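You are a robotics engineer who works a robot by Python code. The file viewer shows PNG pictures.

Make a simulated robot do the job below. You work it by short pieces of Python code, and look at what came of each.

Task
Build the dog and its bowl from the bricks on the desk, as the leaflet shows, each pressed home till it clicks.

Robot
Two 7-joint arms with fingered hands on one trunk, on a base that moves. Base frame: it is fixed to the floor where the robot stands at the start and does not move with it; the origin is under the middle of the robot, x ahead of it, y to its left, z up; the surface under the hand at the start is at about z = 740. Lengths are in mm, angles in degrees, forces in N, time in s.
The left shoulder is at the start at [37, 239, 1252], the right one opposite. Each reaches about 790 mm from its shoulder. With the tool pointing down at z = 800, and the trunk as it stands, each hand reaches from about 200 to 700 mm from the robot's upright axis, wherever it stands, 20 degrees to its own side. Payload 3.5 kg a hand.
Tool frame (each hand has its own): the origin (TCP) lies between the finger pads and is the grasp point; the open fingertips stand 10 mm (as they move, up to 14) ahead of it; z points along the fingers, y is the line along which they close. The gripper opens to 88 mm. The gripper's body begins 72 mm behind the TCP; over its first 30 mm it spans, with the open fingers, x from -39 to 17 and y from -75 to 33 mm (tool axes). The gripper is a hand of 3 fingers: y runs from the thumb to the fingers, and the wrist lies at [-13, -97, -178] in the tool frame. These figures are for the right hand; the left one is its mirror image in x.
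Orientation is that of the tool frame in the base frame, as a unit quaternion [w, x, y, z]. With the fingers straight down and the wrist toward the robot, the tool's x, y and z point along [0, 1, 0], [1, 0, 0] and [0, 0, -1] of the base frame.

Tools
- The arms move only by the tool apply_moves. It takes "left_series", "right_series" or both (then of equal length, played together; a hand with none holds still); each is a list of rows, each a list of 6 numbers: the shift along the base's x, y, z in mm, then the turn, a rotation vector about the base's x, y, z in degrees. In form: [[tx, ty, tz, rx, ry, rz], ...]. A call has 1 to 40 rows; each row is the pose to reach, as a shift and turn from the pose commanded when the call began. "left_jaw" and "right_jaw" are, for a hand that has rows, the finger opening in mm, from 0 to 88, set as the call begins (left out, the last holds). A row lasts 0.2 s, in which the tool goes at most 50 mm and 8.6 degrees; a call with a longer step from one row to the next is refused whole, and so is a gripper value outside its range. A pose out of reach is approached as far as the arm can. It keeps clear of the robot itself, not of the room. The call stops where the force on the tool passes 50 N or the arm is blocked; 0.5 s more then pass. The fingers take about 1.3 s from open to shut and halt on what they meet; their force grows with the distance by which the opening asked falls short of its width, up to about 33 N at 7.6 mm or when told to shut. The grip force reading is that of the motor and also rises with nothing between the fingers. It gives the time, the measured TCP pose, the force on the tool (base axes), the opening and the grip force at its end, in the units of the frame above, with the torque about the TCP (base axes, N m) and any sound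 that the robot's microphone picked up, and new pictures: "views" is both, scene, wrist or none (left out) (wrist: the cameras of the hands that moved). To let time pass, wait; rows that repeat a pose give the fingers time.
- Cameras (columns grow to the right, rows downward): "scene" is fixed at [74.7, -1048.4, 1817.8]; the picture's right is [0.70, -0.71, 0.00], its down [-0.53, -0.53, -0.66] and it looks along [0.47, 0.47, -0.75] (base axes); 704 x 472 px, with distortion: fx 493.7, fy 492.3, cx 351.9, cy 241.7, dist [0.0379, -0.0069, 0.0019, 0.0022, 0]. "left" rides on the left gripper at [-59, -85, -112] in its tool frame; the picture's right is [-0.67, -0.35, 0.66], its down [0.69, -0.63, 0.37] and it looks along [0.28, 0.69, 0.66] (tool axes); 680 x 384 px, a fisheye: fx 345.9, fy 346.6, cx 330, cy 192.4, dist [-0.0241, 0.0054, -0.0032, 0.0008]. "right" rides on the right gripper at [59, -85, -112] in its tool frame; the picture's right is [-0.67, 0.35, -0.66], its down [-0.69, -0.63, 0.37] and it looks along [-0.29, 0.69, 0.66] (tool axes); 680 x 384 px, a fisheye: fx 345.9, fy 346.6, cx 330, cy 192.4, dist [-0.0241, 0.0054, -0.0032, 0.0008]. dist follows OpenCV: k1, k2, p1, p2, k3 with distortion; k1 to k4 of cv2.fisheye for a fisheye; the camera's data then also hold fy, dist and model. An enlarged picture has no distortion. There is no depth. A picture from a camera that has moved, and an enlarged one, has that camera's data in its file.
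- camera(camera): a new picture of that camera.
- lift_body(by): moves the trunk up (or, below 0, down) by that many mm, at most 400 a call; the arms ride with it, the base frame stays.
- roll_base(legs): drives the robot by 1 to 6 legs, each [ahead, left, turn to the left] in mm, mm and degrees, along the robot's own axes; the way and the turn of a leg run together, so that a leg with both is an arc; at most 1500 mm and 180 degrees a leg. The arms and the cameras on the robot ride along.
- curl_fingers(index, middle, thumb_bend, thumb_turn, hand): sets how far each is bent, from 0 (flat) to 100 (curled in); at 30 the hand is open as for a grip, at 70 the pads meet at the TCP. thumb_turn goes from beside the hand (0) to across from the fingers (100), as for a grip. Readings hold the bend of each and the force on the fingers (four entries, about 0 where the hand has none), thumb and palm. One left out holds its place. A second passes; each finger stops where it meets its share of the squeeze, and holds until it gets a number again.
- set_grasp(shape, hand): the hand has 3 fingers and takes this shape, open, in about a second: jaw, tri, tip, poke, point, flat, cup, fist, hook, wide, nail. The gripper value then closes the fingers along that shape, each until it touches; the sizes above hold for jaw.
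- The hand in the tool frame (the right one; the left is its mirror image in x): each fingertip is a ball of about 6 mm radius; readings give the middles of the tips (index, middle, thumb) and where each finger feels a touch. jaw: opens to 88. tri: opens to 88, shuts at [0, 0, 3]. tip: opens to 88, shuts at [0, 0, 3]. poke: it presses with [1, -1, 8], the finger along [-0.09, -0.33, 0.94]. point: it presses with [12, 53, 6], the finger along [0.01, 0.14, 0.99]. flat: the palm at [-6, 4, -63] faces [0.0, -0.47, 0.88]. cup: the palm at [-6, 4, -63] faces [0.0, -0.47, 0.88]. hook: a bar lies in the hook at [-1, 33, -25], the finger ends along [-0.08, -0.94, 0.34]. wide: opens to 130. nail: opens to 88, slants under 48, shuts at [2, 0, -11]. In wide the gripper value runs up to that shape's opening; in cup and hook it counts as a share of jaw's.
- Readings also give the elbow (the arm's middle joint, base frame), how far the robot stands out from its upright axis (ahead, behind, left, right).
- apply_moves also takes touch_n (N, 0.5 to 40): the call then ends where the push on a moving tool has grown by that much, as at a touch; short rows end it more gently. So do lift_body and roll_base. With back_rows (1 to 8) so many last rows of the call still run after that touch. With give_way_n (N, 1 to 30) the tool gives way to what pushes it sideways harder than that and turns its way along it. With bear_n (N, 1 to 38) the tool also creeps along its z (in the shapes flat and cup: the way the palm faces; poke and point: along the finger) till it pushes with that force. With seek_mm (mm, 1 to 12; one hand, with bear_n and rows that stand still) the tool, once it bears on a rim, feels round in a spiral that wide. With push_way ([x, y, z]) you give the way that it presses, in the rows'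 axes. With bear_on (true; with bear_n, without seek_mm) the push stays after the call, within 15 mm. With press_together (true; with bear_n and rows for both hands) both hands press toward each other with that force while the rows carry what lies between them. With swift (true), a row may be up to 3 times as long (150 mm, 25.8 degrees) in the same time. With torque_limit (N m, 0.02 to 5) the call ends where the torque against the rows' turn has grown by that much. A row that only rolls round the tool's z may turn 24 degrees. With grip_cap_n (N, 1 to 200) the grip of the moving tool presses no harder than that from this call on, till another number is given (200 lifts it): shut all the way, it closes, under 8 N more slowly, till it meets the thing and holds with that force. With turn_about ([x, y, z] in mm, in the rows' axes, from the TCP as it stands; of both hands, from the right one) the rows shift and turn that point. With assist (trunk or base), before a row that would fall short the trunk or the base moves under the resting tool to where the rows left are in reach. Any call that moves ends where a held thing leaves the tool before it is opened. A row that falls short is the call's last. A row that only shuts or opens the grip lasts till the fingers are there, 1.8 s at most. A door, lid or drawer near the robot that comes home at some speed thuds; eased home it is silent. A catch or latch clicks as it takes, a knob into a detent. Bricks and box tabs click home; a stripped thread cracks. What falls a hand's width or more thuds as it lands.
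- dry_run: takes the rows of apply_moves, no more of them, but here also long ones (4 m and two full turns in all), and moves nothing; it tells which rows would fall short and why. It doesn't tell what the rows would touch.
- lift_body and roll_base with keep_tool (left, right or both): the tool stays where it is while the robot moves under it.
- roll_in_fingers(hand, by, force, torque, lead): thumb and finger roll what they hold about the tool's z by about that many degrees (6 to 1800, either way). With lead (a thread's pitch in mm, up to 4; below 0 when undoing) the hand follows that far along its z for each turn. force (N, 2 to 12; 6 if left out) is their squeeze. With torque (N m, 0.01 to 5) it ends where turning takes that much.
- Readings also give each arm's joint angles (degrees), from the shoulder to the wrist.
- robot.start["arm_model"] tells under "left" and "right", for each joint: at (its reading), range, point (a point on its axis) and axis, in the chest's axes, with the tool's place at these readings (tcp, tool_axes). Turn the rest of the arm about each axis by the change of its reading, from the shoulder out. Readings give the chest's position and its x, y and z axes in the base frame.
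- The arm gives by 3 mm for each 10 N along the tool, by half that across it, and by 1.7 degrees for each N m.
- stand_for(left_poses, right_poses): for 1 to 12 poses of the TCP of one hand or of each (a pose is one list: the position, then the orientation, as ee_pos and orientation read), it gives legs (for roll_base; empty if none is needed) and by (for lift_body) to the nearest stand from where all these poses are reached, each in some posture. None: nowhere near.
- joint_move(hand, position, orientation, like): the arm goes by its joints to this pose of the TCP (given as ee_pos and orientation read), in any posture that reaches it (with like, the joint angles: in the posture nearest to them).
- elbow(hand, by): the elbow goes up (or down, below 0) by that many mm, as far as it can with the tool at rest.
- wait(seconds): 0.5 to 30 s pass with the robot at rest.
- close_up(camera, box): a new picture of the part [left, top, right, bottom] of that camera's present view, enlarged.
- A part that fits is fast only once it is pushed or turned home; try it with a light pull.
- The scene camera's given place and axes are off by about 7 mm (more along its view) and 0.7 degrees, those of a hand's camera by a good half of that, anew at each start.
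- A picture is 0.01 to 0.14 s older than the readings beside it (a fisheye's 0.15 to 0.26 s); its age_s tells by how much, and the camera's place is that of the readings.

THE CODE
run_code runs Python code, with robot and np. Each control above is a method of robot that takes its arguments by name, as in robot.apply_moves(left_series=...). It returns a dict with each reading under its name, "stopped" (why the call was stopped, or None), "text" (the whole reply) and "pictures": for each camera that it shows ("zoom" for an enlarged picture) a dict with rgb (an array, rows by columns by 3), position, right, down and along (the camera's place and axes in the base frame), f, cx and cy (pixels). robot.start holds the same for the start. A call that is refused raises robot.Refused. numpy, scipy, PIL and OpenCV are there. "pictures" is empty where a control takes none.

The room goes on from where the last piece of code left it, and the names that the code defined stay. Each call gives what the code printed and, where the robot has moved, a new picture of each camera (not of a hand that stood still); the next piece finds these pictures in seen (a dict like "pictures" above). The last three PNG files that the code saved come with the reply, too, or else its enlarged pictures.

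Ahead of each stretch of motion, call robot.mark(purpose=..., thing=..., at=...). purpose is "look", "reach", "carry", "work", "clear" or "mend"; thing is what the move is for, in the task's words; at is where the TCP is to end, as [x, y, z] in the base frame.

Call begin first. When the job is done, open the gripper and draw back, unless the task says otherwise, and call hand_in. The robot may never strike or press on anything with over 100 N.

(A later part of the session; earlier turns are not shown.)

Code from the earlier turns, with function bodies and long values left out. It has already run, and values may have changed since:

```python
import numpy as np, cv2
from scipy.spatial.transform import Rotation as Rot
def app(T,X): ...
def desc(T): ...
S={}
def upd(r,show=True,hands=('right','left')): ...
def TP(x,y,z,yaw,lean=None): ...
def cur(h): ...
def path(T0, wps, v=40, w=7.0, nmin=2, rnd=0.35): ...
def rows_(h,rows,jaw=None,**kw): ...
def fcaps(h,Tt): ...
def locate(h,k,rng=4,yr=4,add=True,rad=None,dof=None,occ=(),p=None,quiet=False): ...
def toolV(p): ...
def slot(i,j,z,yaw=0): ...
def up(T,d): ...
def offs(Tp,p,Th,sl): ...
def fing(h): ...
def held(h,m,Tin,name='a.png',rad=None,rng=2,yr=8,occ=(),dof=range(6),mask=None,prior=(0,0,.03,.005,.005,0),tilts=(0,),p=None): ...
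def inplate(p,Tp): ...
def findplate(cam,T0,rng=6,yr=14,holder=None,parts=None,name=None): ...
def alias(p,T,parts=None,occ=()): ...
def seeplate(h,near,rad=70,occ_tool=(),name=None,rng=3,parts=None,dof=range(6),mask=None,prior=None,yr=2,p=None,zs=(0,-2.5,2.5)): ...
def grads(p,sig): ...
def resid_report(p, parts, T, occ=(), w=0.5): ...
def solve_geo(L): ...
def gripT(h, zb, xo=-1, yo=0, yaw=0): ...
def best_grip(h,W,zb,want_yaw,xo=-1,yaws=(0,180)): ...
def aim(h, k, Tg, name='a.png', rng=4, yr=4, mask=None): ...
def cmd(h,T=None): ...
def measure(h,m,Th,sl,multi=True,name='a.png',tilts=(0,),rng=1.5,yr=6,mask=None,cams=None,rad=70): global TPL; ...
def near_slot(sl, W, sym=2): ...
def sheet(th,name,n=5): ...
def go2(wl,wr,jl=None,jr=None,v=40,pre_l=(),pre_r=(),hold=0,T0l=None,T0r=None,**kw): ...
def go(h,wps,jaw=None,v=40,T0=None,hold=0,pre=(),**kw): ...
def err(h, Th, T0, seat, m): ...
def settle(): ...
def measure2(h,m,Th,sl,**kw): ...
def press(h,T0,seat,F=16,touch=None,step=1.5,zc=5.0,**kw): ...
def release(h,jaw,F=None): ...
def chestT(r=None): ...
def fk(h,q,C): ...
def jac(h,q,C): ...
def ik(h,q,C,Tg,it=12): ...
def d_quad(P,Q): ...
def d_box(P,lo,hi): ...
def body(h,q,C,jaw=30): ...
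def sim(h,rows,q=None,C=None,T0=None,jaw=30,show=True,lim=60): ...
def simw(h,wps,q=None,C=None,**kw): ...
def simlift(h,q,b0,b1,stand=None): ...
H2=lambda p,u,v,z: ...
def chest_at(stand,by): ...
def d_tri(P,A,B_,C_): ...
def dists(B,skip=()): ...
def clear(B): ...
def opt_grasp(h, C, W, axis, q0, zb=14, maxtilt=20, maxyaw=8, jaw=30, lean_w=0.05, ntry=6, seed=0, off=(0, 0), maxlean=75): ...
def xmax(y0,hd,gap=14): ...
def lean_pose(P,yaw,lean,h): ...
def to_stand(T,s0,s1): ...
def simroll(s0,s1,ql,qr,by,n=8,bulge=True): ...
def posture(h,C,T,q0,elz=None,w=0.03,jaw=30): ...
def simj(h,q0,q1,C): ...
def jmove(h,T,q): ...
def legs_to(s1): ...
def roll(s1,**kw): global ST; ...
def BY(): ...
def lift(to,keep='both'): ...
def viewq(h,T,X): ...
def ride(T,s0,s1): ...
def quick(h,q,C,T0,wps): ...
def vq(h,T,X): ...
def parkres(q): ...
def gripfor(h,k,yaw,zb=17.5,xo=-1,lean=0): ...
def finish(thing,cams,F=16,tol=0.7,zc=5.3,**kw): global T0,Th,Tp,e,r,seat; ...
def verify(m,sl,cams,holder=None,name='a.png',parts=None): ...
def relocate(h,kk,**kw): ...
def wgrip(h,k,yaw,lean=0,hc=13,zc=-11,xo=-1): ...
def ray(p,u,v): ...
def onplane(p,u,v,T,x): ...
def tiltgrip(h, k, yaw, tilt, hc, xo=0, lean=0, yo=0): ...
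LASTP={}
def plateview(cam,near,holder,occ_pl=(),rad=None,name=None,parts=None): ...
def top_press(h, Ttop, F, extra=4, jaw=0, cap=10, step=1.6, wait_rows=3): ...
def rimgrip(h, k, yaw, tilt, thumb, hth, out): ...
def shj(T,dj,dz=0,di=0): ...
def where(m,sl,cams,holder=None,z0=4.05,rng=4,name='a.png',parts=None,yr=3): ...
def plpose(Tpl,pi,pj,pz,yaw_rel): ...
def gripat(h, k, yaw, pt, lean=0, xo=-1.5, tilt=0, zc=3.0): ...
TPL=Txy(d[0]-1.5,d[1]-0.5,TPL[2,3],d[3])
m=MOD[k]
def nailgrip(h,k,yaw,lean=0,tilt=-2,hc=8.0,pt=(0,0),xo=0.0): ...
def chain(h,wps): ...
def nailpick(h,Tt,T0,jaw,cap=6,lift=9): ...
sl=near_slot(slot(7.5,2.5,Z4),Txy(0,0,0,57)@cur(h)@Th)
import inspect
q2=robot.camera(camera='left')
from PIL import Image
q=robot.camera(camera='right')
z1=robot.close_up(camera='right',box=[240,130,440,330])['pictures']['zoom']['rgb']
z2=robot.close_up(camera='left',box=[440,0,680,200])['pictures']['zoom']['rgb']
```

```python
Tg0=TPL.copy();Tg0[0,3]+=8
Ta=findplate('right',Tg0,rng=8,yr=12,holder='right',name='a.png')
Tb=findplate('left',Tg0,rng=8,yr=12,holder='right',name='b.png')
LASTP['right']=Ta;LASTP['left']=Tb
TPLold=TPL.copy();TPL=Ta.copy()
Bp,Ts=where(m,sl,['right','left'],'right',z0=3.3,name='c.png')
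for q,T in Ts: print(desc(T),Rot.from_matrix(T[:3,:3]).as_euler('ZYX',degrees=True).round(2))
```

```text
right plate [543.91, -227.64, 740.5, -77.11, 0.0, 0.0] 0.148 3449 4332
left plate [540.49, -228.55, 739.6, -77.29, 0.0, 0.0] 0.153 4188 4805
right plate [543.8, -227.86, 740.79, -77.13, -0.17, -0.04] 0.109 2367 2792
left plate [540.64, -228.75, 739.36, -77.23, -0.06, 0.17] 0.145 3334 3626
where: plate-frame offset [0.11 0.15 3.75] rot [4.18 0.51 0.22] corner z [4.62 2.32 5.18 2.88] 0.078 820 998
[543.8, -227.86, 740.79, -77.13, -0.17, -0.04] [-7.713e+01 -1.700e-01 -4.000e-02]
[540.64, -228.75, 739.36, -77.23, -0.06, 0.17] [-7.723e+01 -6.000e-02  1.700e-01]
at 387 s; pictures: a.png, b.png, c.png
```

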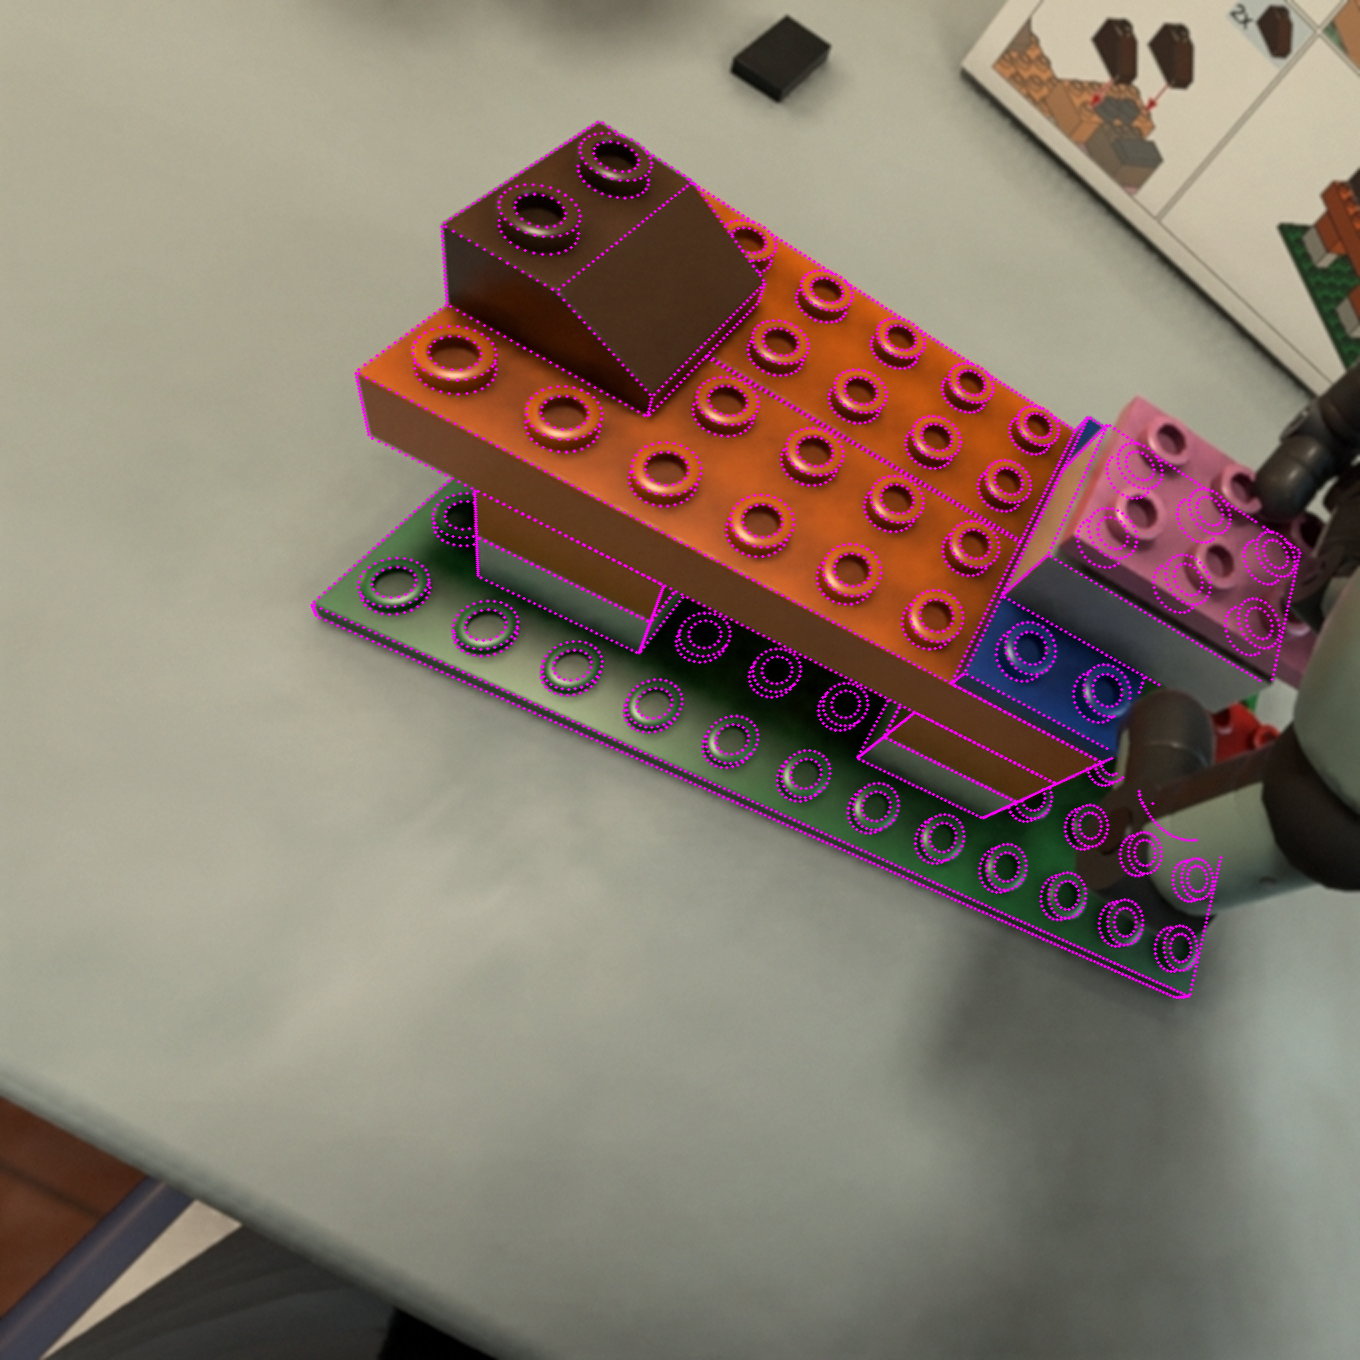

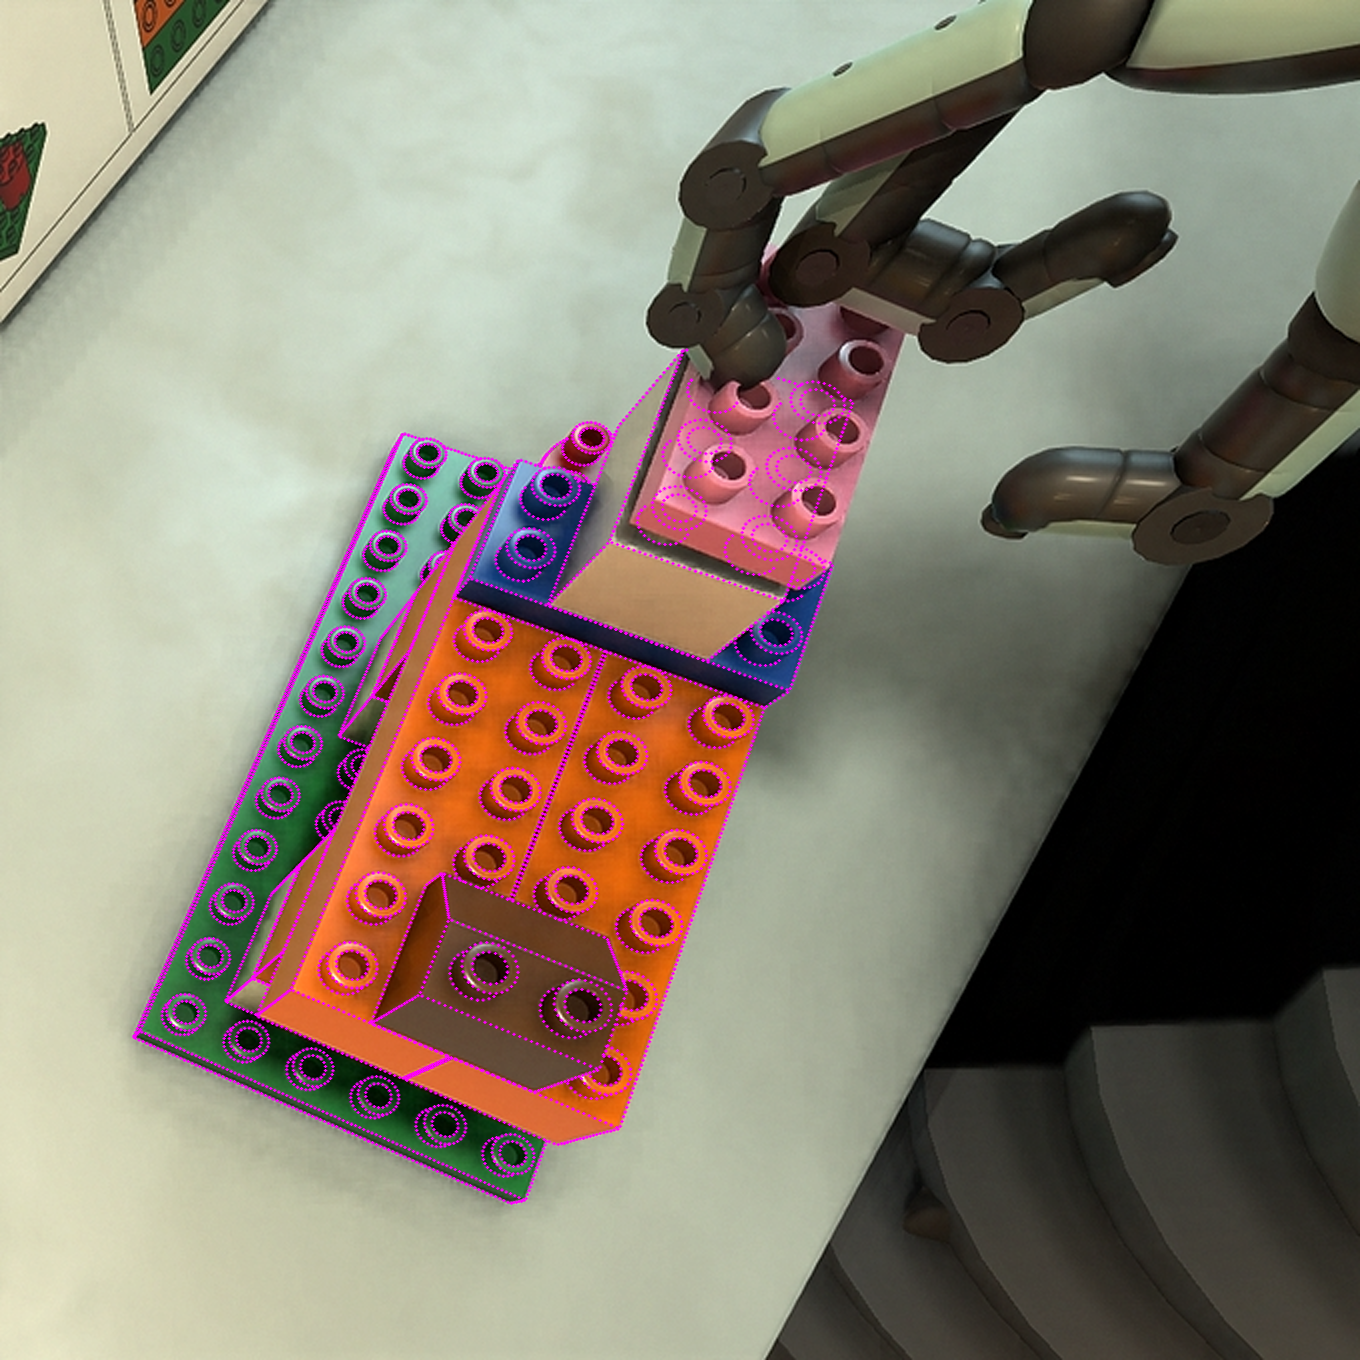

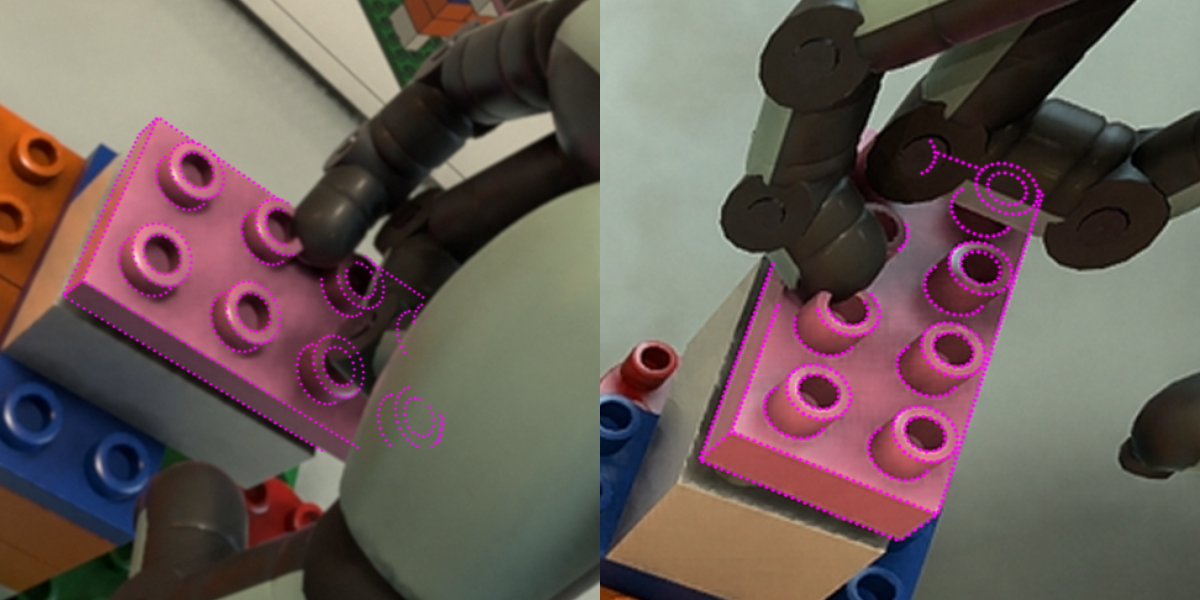

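```python
Tt_=cur('right');tip=app(Tt_,S['right_fingertips'][0]);tc=app(Tt_,S['right_touch'][0])
Wp=Ts[0][1]@Bp
print('tip in pink frame',app(np.linalg.inv(Wp),tip).round(2),'touch',app(np.linalg.inv(Wp),tc).round(2))
print('tip in plate',app(np.linalg.inv(Ts[0][1]),tip).round(2),'touch',app(np.linalg.inv(Ts[0][1]),tc).round(2))
def gam(a,g=0.55): return (255*(a/255.)**g).astype(np.uint8)
z1=robot.close_up(camera='right',box=[322,175,386,239])['pictures']['zoom']['rgb']
z2=robot.close_up(camera='left',box=[535,10,600,75])['pictures']['zoom']['rgb']
Image.fromarray(np.hstack([gam(z1),gam(z2)])).save('a.png')
```

```text
tip in pink frame [ 1.79 -8.61  9.96] touch [ 0.23 -9.61  4.47]
tip in plate [ 30.38   8.   103.73] touch [31.88  9.4  98.31]
at 387 s; pictures: a.png
```

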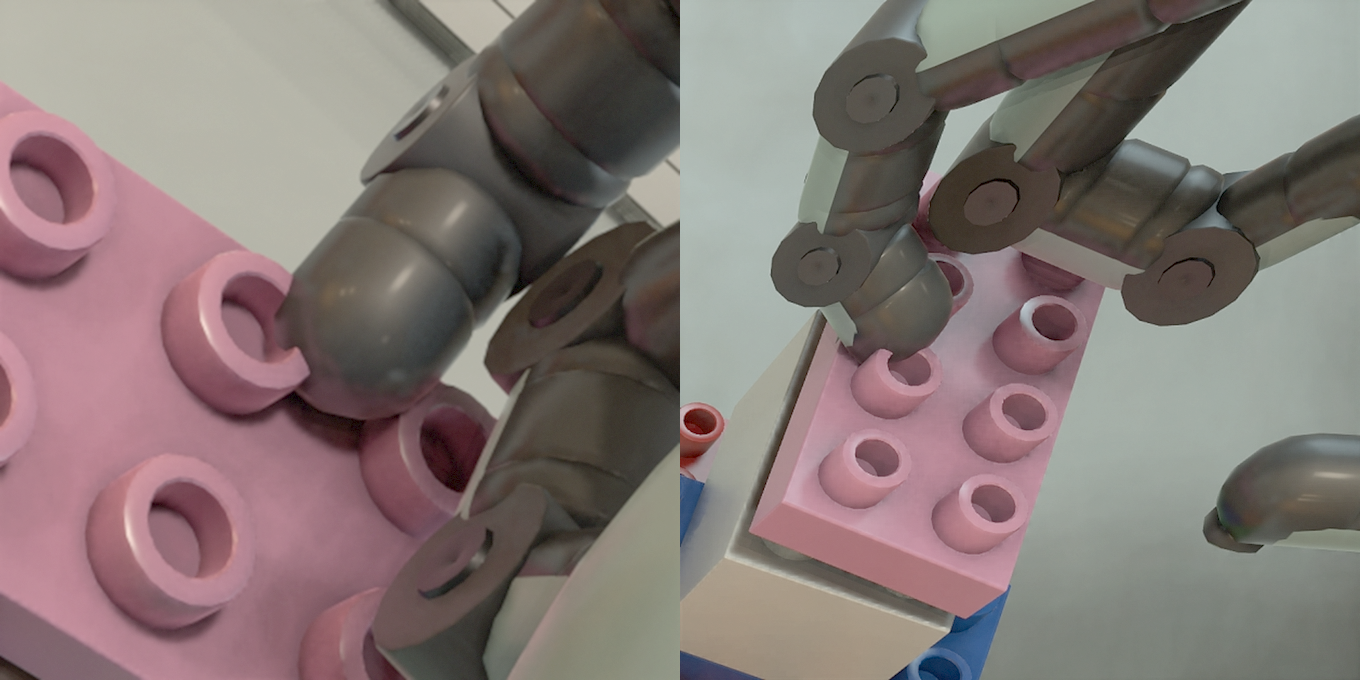

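```python
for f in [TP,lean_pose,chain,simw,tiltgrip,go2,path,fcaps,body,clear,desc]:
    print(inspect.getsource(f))
print(desc(cur('left')),S['left_joint angles'],S['left_fingertips'])
```

```text
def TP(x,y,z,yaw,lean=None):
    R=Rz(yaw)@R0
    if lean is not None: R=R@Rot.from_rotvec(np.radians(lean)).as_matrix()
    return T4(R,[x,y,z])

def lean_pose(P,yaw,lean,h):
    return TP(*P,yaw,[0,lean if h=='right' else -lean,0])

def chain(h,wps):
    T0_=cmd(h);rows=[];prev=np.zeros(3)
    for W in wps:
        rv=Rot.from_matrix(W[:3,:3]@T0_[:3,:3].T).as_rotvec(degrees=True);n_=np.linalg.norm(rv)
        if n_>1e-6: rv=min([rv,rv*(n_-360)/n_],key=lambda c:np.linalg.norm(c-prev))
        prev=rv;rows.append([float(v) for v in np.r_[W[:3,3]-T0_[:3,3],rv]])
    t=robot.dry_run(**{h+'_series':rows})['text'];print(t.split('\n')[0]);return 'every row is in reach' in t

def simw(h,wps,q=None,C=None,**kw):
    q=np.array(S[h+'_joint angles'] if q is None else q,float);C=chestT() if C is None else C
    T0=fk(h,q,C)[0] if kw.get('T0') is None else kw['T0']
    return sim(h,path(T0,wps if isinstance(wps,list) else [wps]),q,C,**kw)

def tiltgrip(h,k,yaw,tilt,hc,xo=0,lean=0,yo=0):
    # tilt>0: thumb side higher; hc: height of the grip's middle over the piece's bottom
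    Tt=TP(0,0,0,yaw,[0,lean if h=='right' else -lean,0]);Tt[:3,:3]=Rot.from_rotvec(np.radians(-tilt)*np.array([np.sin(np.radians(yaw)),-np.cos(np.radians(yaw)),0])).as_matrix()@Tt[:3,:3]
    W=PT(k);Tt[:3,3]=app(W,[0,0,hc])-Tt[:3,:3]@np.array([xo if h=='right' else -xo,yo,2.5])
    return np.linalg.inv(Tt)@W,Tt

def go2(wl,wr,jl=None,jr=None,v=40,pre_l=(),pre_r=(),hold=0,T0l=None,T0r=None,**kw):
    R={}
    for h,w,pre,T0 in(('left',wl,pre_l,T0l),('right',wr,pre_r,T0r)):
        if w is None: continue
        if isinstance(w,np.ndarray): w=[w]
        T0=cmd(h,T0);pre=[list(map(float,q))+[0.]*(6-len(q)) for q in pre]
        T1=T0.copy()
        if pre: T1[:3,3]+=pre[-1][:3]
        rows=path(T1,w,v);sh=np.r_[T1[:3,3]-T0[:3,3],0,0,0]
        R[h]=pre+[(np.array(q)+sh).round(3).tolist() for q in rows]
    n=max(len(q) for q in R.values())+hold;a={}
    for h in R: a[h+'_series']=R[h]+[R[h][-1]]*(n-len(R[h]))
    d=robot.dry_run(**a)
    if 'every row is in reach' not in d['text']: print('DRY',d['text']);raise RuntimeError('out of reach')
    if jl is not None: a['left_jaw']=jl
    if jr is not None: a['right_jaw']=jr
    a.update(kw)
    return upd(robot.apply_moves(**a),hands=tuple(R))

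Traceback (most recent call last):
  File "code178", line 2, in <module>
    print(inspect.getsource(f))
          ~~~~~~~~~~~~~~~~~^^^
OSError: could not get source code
at 387 s; pictures: none, as the robot has not moved
```

```python
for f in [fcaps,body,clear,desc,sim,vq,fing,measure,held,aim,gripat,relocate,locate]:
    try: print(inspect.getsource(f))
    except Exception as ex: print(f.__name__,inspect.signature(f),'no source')
print(desc(cur('left')),S['left_joint angles'],S['left_fingertips'])
```

```text
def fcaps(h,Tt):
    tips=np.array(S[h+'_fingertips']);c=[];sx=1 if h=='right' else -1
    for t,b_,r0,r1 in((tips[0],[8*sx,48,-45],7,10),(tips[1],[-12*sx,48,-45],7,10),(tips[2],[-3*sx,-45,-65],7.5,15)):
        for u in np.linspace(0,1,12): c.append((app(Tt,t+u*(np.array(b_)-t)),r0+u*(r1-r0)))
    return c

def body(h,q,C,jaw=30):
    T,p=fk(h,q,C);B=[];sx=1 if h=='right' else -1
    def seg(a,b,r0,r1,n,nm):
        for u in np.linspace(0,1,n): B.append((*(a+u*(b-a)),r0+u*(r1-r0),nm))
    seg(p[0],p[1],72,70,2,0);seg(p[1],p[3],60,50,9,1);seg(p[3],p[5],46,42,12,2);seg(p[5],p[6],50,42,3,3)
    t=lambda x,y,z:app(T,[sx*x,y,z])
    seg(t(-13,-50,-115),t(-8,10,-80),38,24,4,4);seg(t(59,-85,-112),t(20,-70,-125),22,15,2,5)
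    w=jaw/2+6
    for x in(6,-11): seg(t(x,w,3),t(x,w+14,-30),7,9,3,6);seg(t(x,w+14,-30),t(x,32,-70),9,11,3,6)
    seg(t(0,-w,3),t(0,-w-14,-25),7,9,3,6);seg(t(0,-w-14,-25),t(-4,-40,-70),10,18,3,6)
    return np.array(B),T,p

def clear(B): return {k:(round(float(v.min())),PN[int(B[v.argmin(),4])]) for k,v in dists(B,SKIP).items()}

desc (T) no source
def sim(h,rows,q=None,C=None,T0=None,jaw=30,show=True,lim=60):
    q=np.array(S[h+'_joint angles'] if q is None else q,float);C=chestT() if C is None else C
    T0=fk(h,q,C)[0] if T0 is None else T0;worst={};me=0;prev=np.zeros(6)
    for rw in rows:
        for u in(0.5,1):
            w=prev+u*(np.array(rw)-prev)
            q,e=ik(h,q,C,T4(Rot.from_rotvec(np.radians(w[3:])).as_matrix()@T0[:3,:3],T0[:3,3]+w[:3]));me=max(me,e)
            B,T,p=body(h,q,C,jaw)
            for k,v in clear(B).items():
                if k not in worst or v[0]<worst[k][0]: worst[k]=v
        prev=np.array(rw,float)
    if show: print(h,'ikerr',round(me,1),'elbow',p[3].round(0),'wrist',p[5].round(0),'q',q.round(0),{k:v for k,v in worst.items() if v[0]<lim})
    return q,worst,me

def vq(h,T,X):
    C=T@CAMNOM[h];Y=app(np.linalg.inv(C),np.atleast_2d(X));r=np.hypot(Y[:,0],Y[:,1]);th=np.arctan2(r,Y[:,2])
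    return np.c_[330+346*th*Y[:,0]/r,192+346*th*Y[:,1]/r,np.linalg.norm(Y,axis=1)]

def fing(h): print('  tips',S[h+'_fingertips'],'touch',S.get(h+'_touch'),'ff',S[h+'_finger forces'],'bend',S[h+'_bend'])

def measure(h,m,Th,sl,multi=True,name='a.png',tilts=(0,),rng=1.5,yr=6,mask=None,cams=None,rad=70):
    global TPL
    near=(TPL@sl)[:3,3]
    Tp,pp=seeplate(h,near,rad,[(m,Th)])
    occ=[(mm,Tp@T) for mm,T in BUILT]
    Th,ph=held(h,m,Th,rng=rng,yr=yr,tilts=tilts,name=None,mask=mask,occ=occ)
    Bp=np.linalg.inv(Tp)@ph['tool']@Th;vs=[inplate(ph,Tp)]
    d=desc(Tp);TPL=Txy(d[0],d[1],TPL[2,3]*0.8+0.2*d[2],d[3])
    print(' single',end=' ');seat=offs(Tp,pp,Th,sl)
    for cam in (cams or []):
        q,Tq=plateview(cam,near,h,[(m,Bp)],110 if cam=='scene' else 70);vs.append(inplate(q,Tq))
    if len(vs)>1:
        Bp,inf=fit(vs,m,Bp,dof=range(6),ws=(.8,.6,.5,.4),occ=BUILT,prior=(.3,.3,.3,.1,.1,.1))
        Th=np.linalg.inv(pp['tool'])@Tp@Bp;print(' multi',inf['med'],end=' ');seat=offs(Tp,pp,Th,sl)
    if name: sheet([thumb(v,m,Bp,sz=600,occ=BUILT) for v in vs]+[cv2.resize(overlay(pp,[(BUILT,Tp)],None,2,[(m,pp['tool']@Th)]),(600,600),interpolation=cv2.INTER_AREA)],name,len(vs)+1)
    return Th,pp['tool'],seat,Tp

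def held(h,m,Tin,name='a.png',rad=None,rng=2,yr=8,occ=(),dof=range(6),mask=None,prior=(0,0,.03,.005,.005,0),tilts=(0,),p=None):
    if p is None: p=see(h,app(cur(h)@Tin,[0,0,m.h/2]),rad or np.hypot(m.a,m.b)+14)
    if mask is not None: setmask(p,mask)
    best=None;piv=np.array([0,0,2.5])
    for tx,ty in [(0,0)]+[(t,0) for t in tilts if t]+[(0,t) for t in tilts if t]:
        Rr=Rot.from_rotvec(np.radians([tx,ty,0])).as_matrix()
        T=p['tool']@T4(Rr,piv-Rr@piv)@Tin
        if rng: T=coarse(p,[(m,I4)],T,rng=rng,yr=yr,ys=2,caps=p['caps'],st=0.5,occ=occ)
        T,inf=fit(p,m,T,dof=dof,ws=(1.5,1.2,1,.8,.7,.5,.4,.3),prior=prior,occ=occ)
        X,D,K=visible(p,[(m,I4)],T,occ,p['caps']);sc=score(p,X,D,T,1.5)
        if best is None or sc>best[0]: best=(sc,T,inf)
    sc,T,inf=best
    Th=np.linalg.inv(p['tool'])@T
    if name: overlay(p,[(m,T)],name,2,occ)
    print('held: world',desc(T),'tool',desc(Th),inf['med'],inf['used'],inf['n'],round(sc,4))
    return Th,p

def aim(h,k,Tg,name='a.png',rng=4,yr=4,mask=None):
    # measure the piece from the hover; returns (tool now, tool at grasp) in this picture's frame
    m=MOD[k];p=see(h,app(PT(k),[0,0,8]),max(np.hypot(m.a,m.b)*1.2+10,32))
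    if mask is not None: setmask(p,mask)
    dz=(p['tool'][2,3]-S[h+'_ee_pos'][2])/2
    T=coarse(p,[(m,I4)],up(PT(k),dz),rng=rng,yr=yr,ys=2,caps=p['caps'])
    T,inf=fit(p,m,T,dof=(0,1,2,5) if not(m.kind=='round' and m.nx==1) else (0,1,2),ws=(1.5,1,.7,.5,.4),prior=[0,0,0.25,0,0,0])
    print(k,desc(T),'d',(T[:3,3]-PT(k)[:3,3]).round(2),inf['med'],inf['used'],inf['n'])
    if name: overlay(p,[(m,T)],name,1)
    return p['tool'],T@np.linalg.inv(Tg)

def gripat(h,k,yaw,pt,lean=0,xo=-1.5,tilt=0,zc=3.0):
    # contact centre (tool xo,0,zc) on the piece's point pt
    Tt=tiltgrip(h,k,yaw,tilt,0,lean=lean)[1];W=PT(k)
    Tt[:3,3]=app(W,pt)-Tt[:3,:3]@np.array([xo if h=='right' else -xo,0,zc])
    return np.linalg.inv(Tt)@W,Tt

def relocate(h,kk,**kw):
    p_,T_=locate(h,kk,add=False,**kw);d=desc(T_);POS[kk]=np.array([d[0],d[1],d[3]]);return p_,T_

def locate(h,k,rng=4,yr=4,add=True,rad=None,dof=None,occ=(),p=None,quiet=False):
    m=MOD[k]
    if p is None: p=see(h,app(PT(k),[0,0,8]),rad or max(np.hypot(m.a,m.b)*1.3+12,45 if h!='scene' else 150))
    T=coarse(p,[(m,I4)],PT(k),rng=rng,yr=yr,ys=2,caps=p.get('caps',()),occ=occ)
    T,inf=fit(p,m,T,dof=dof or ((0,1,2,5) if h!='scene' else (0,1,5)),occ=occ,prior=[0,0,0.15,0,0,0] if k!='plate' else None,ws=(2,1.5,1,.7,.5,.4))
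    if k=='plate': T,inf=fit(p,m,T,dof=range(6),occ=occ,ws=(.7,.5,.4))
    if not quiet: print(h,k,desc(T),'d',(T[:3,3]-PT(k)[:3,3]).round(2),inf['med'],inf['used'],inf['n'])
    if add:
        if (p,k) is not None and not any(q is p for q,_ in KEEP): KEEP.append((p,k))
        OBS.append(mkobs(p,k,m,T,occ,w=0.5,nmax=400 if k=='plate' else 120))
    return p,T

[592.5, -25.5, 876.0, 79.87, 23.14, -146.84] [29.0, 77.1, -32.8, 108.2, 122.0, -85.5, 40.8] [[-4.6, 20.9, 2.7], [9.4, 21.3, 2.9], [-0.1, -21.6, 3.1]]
at 387 s; pictures: none, as the robot has not moved
```

```python
TL=LASTP['left'];PP=np.array([-12,53,6.])
def ptpose(Tpl,p,yaw_rel,pitch,roll=0,P=PP):
    T=TP(0,0,0,desc(Tpl)[3]+yaw_rel,[-pitch,0,0]);T[:3,:3]=T[:3,:3]@Rot.from_rotvec(np.radians([0,roll,0])).as_matrix();T[:3,3]=app(Tpl,p)-T[:3,:3]@P;return T
Br,_,_=body('right',np.array(S['right_joint angles']),chestT(),41)
for yr_ in(0,-20,20):
  for pit in(5,12,20):
    T=ptpose(TL,[11,-3,99],yr_,pit)
    q,w,me=simw('left',[up(T,30),T],show=False);Bl,_,p_=body('left',q,chestT(),0)
    Bl=Bl[Bl[:,4]<6];D=np.linalg.norm(Bl[:,None,:3]-Br[None,:,:3],axis=2)-Bl[:,None,3]-Br[None,:,3]
    print(yr_,pit,T[:3,3].round(0),'ik',round(me,1),q.round(0),'gap',D.min().round(0),{k_:v for k_,v in w.items() if v[0]<50},end=' ');chain('left',[up(T,30),T])
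```

```text
0 5 [ 540. -185.  840.] ik 0.2 [ 14.  56. -30. 132.  91. -71. -11.] gap 38.0 {'build': (0, 'finger')} every row is in reach
0 12 [ 540. -186.  833.] ik 0.2 [  7.  54. -25. 129.  95. -66. -23.] gap 47.0 {'build': (-4, 'finger')} every row is in reach
0 20 [ 540. -187.  826.] ik 0.1 [  2.  50. -21. 125. 103. -63. -37.] gap 56.0 {'build': (-8, 'finger')} every row is in reach
-20 5 [ 558. -189.  840.] ik 0.1 [ 22.  50. -30. 121. 110. -87. -27.] gap 31.0 {'build': (9, 'finger')} every row is in reach
-20 12 [ 558. -189.  833.] ik 0.2 [ 18.  48. -27. 117. 115. -86. -36.] gap 40.0 {'build': (8, 'finger')} every row is in reach
-20 20 [ 558. -190.  826.] ik 0.2 [ 15.  45. -24. 112. 122. -86. -45.] gap 49.0 {'build': (0, 'finger')} every row is in reach
20 5 [ 521. -189.  840.] ik 11.8 [  7.  58. -33. 142.  64. -65.  17.] gap 38.0 {'build': (2, 'finger')} left hand would fall short: row 1 (row 1: joint 4 at its end (1 is at the shoulder); short by 13.0 mm and 4.0 degrees; another posture of the arm reaches the last pose; with assist the robot looks for a place from which the rows are in reach)
20 12 [ 521. -189.  833.] ik 0.1 [ -1.  57. -29. 139.  63. -53.   5.] gap 48.0 {'build': (-2, 'finger')} every row is in reach
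20 20 [ 522. -190.  826.] ik 0.1 [ -7.  55. -26. 136.  67. -41. -12.] gap 55.0 {'build': (-1, 'finger')} every row is in reach
at 387 s; pictures: scene
```

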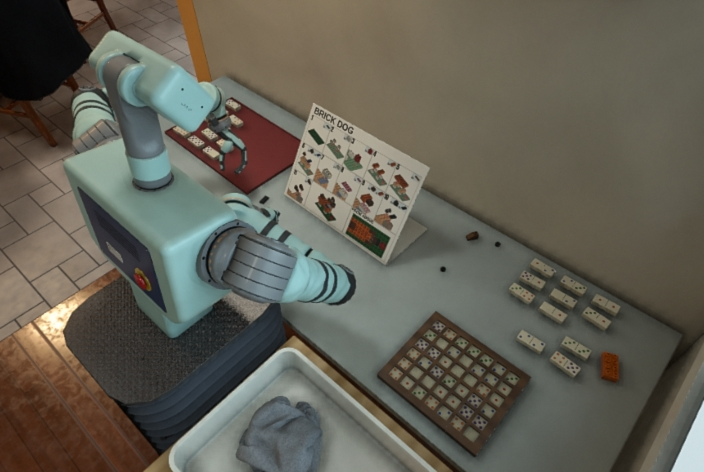

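```python
Tq=ptpose(TL,[10,-4,98.0],0,10)
robot.mark(purpose='mend',thing='hold the pink plate down to free the caught fingertip',at=[float(v) for v in Tq[:3,3]])
upd(robot.set_grasp(shape='point',hand='left'),False);fing('left')
W1=shj(Tq,0,32,-22)
simw('left',[W1,up(Tq,12)])
r=go('left',[W1,shj(Tq,0,14,-3)],v=35);settle();fing('left')
q=robot.camera(camera='right')['pictures']['right']['rgb'];q2=robot.camera(camera='left')['pictures']['left']['rgb']
Image.fromarray(np.vstack([q,q2])).save('a.png')
```

```text
tips [[-11.3, 55.9, -1.5], [7.7, -6.3, -46.2], [-16.0, 27.6, -23.3]] touch [[-0.3, 12.4, -7.5], None, [1.8, -14.9, -5.1]] ff [0.0, 0.1, 0.0, 0.0, 0.1, 0.0] bend [26.0, 98.0, 100.0, 63.0]
left ikerr 0.2 elbow [311. 134. 983.] wrist [ 523.  -59. 1004.] q [  9.  55. -25. 131.  95. -68. -18.] {'build': (5, 'finger')}
t 392.2 stopped None
  left [541.3, -180.7, 849.0] [-77.1  -9.9   0.1] F [-0.9, -0.2, 0.4] T [0.01, 0.0, 0.01] w 0.1 g 0.1 elb [307.9, 137.0, 991.5]
  > right_touch : [[-0.7, 27.2, -6.0], None, None]
  > left joints allow a turn about the tool's z of : [210.0, -40.0]
  tips [[-11.7, 53.3, -0.1], [7.9, -5.9, -49.0], [-14.7, 26.2, -22.1]] touch [[-0.3, 12.4, -7.5], None, [1.8, -14.9, -5.1]] ff [0.1, 0.0, 0.0, 0.0, 0.0, 0.0] bend [28.0, 100.0, 99.0, 87.0]
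at 393 s; pictures: scene, left, a.png
```

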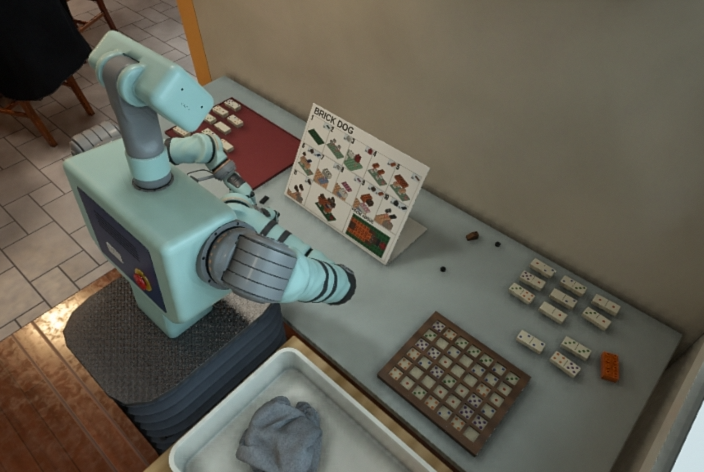

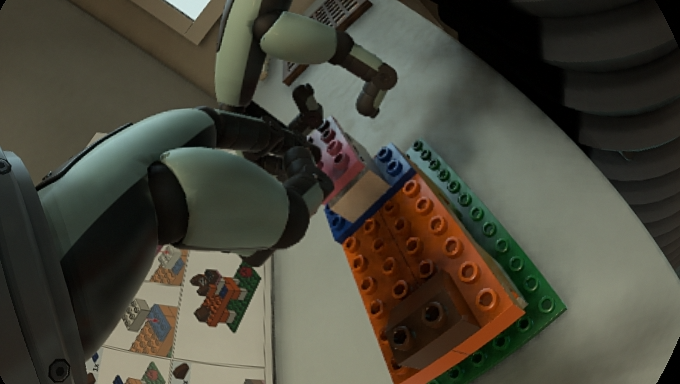

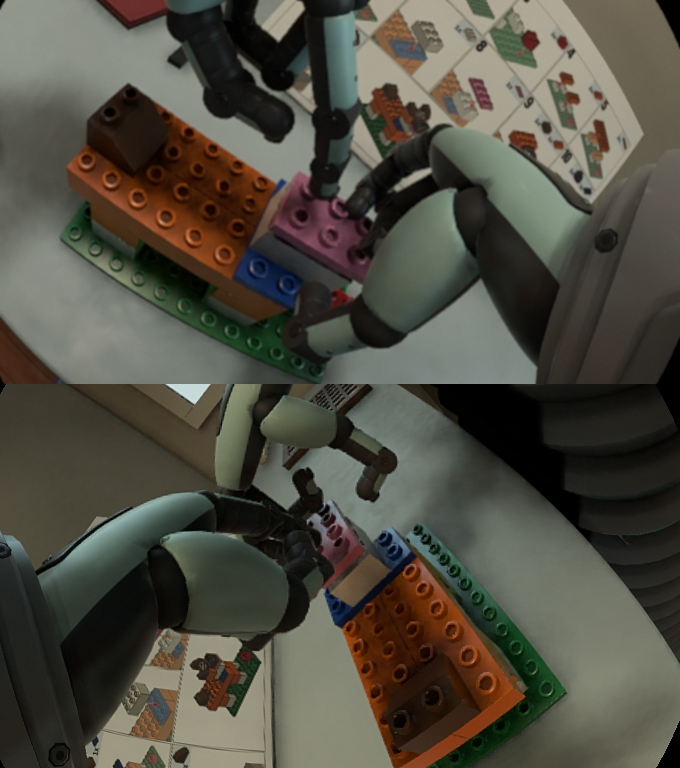

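```python
pl,TL=plateview('left',(TPL@sl)[:3,3],'right',[(m,Bp)],90,name='a.png')
tipL=app(pl['tool'],S['left_fingertips'][0]);tp=app(np.linalg.inv(TL),tipL);print('left tip in plate',tp.round(1))
pr,TR=plateview('right',(TPL@sl)[:3,3],'right',[(m,Bp)],60)
im=pr['rgb'].copy()
def proj(p,X):
    d=np.atleast_2d(X)-p['position'];return np.c_[p['cx']+p['f']*(d@p['right'])/(d@p['along']),p['cy']+p['f']*(d@p['down'])/(d@p['along'])],p['f']/(d@p['along'])
for t_ in (tp,app(np.linalg.inv(TR),app(pr['tool'],S['right_fingertips'][0]))):
    u,s=proj(pr,app(TR,t_));cv2.circle(im,tuple(int(v) for v in u[0]),int(6*s[0]),(255,255,0),1);print(t_.round(1))
Image.fromarray(gam(im,0.7)).save('b.png')
```

```text
left plate [538.77, -229.1, 740.04, -77.63, -0.2, 0.14] 0.103 2396 2708
left tip in plate [  5.8  -1.9 118.6]
right plate [542.06, -228.0, 740.76, -77.61, -0.1, -0.06] 0.089 1510 1849
[  5.8  -1.9 118.6]
[ 31.2  10.6 104.9]
at 393 s; pictures: a.png, b.png
```

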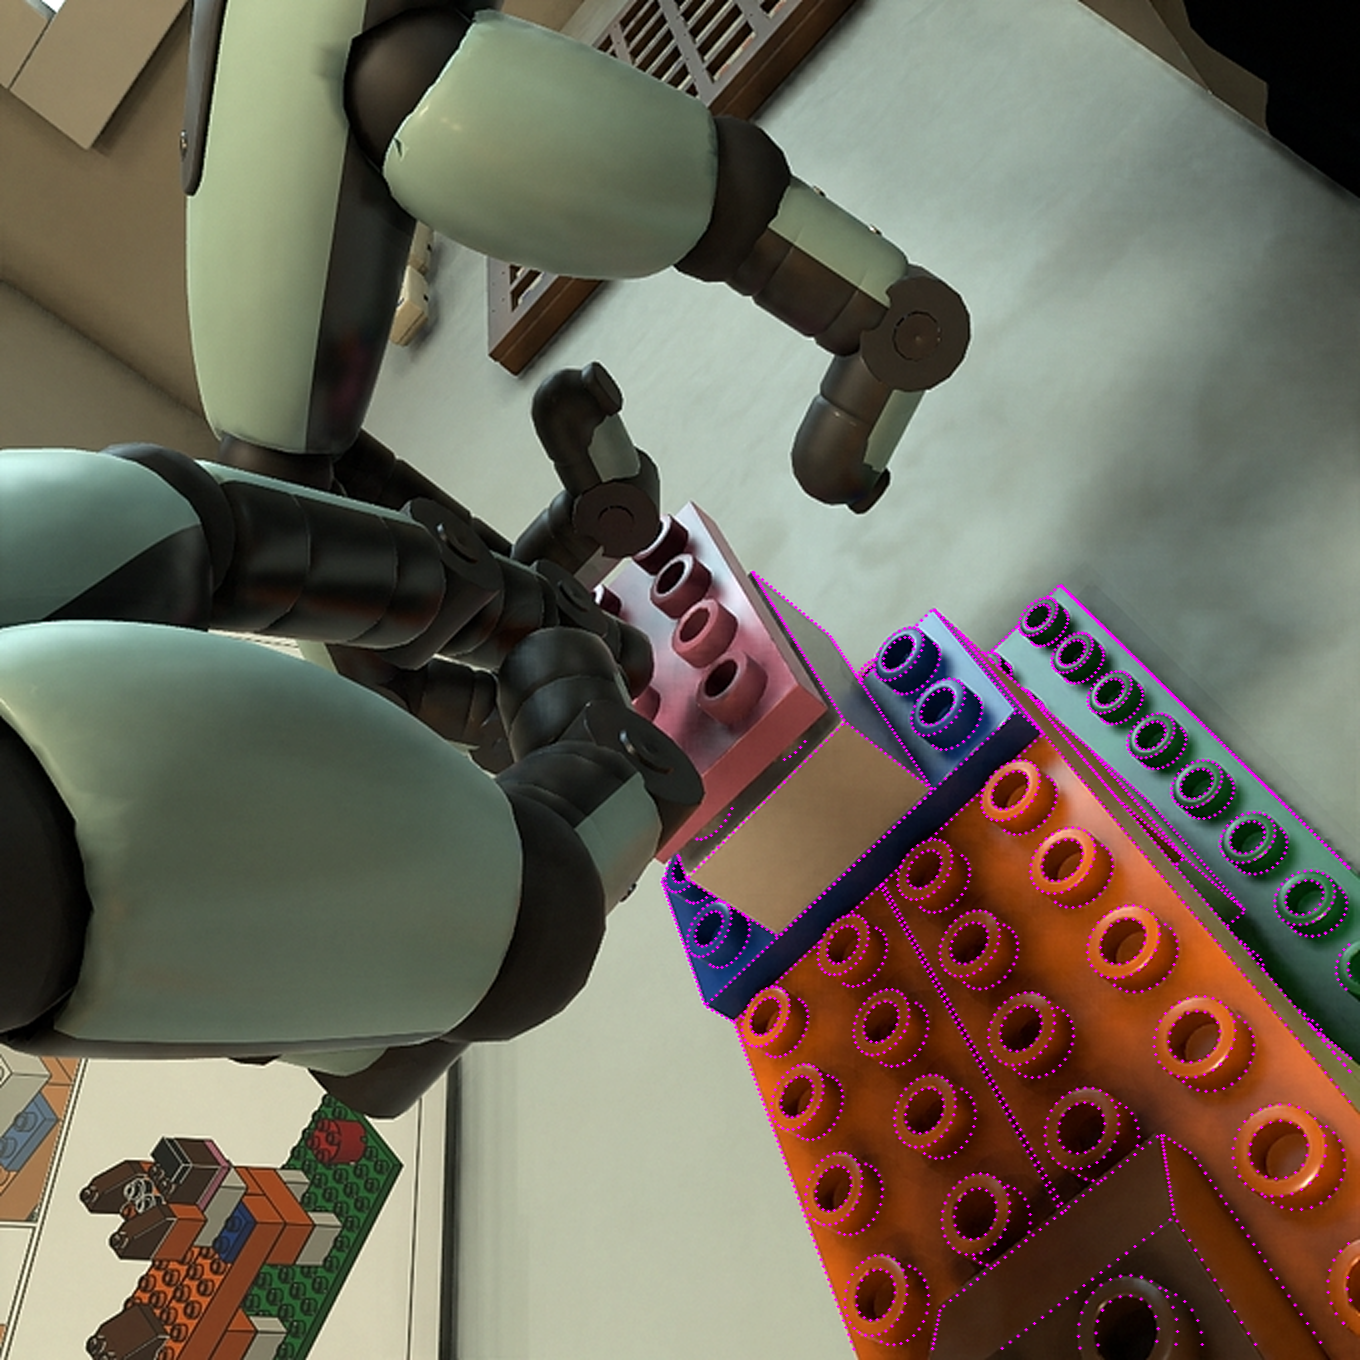

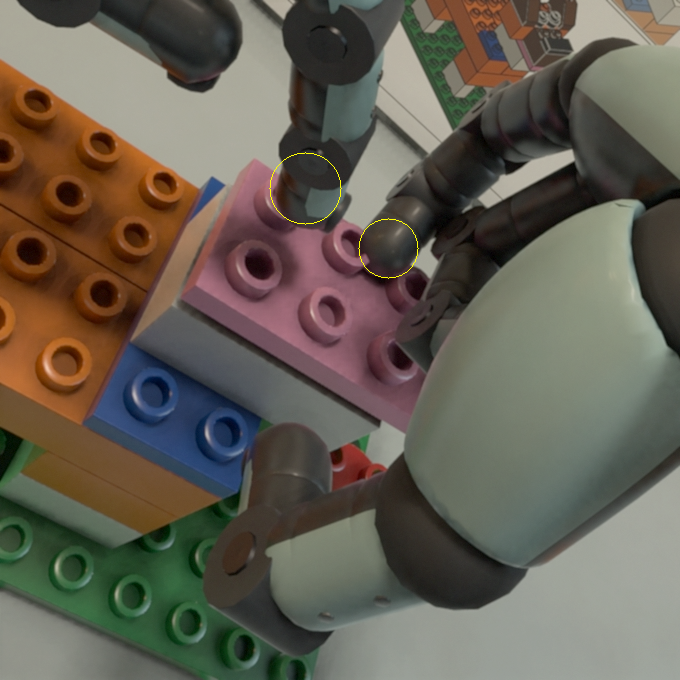

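```python
fing('right')
tgt=np.array([14.5,-2.0]);d=TL[:3,:3]@np.r_[tgt-tp[:2],0]
rows=[[d[0]*.5,d[1]*.5,-2],[d[0],d[1],-5]]+[[d[0],d[1],-z] for z in(7,9,11,12.5,14,15.5,17,18.5,20,21.5)]
r=rows_('left',rows,touch_n=8);settle();fing('left');fing('right');print(S['left_ft_force'],S['right_ft_force'])
Bp,Ts=where(m,sl,['right','left'],'right',z0=3.0,name='a.png')
print('left tip',app(np.linalg.inv(Ts[1][1]),app(Ts[1][0]['tool'],S['left_fingertips'][0])).round(1),'right tip',app(np.linalg.inv(Ts[0][1]),app(Ts[0][0]['tool'],S['right_fingertips'][0])).round(1))
```

```text
tips [[0.5, 24.7, -10.9], [-7.0, -3.8, -40.2], [1.1, -26.4, -10.2]] touch [[-0.8, 27.5, -6.1], None, None] ff [28.4, 0.0, 0.0, 0.0, 0.0, 0.1] bend [61.0, 93.0, 40.0, 100.0]
t 395.2 stopped stopped in row 10 (left hand): the force on the tool changed by as much as was asked; the commanded pose now lies on the row's line, as far along as the tool got
  left [540.6, -190.8, 836.1] [-77.1 -10.5  -0.2] F [0.1, -0.9, 3.4] T [-0.2, -0.01, 0.01] w 0.1 g 0.1 elb [313.0, 126.2, 973.8]
  > left_touch : [[-15.2, 58.3, 2.8], None, None]
  > right_touch : [[-0.3, 27.3, -6.2], None, None]
  > left joints allow a turn about the tool's z of : [190.0, -60.0]
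  > stopped in row 10 (left hand) : the force on the tool changed by as much as was asked; the commanded pose now lies on the row's line, as far along as the tool got
  tips [[-11.1, 52.8, -0.1], [7.9, -5.9, -49.0], [-14.7, 26.2, -22.1]] touch [[-15.7, 57.9, 4.5], None, None] ff [3.5, 0.0, 0.0, 0.1, 0.0, 0.1] bend [28.0, 100.0, 99.0, 87.0]
  tips [[1.1, 25.0, -9.7], [-7.0, -3.8, -40.2], [1.1, -26.4, -10.2]] touch [[-0.7, 27.0, -6.0], None, None] ff [23.0, 0.1, 0.0, 0.0, 0.1, 0.0] bend [60.0, 93.0, 40.0, 100.0]
[-0.1, -0.3, 2.9] [-0.5, 0.1, 0.6]
Traceback (most recent call last):
  File "code183", line 5, in <module>
    Bp,Ts=where(m,sl,['right','left'],'right',z0=3.0,name='a.png')
          ~~~~~^^^^^^^^^^^^^^^^^^^^^^^^^^^^^^^^^^^^^^^^^^^^^^^^^^^
  File "code131", line 5, in where
    q,Tq=plateview(cam,near,holder,[(m,up(sl,z0))],110 if cam=='scene' else 80,parts=parts);vs.append(inplate(q,Tq));Ts.append((q,Tq))
         ~~~~~~~~~^^^^^^^^^^^^^^^^^^^^^^^^^^^^^^^^^^^^^^^^^^^^^^^^^^^^^^^^^^^^^^^^^^^^^^^^^
  File "code116", line 9, in plateview
    T=coarse(p,parts,Ti,rng=rng,yr=yr,ys=1,occ=occ,caps=p['caps'],st=0.75)
TypeError: tuple indices must be integers or slices, not tuple
at 396 s; pictures: scene, left, 1388_zoom.png
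```

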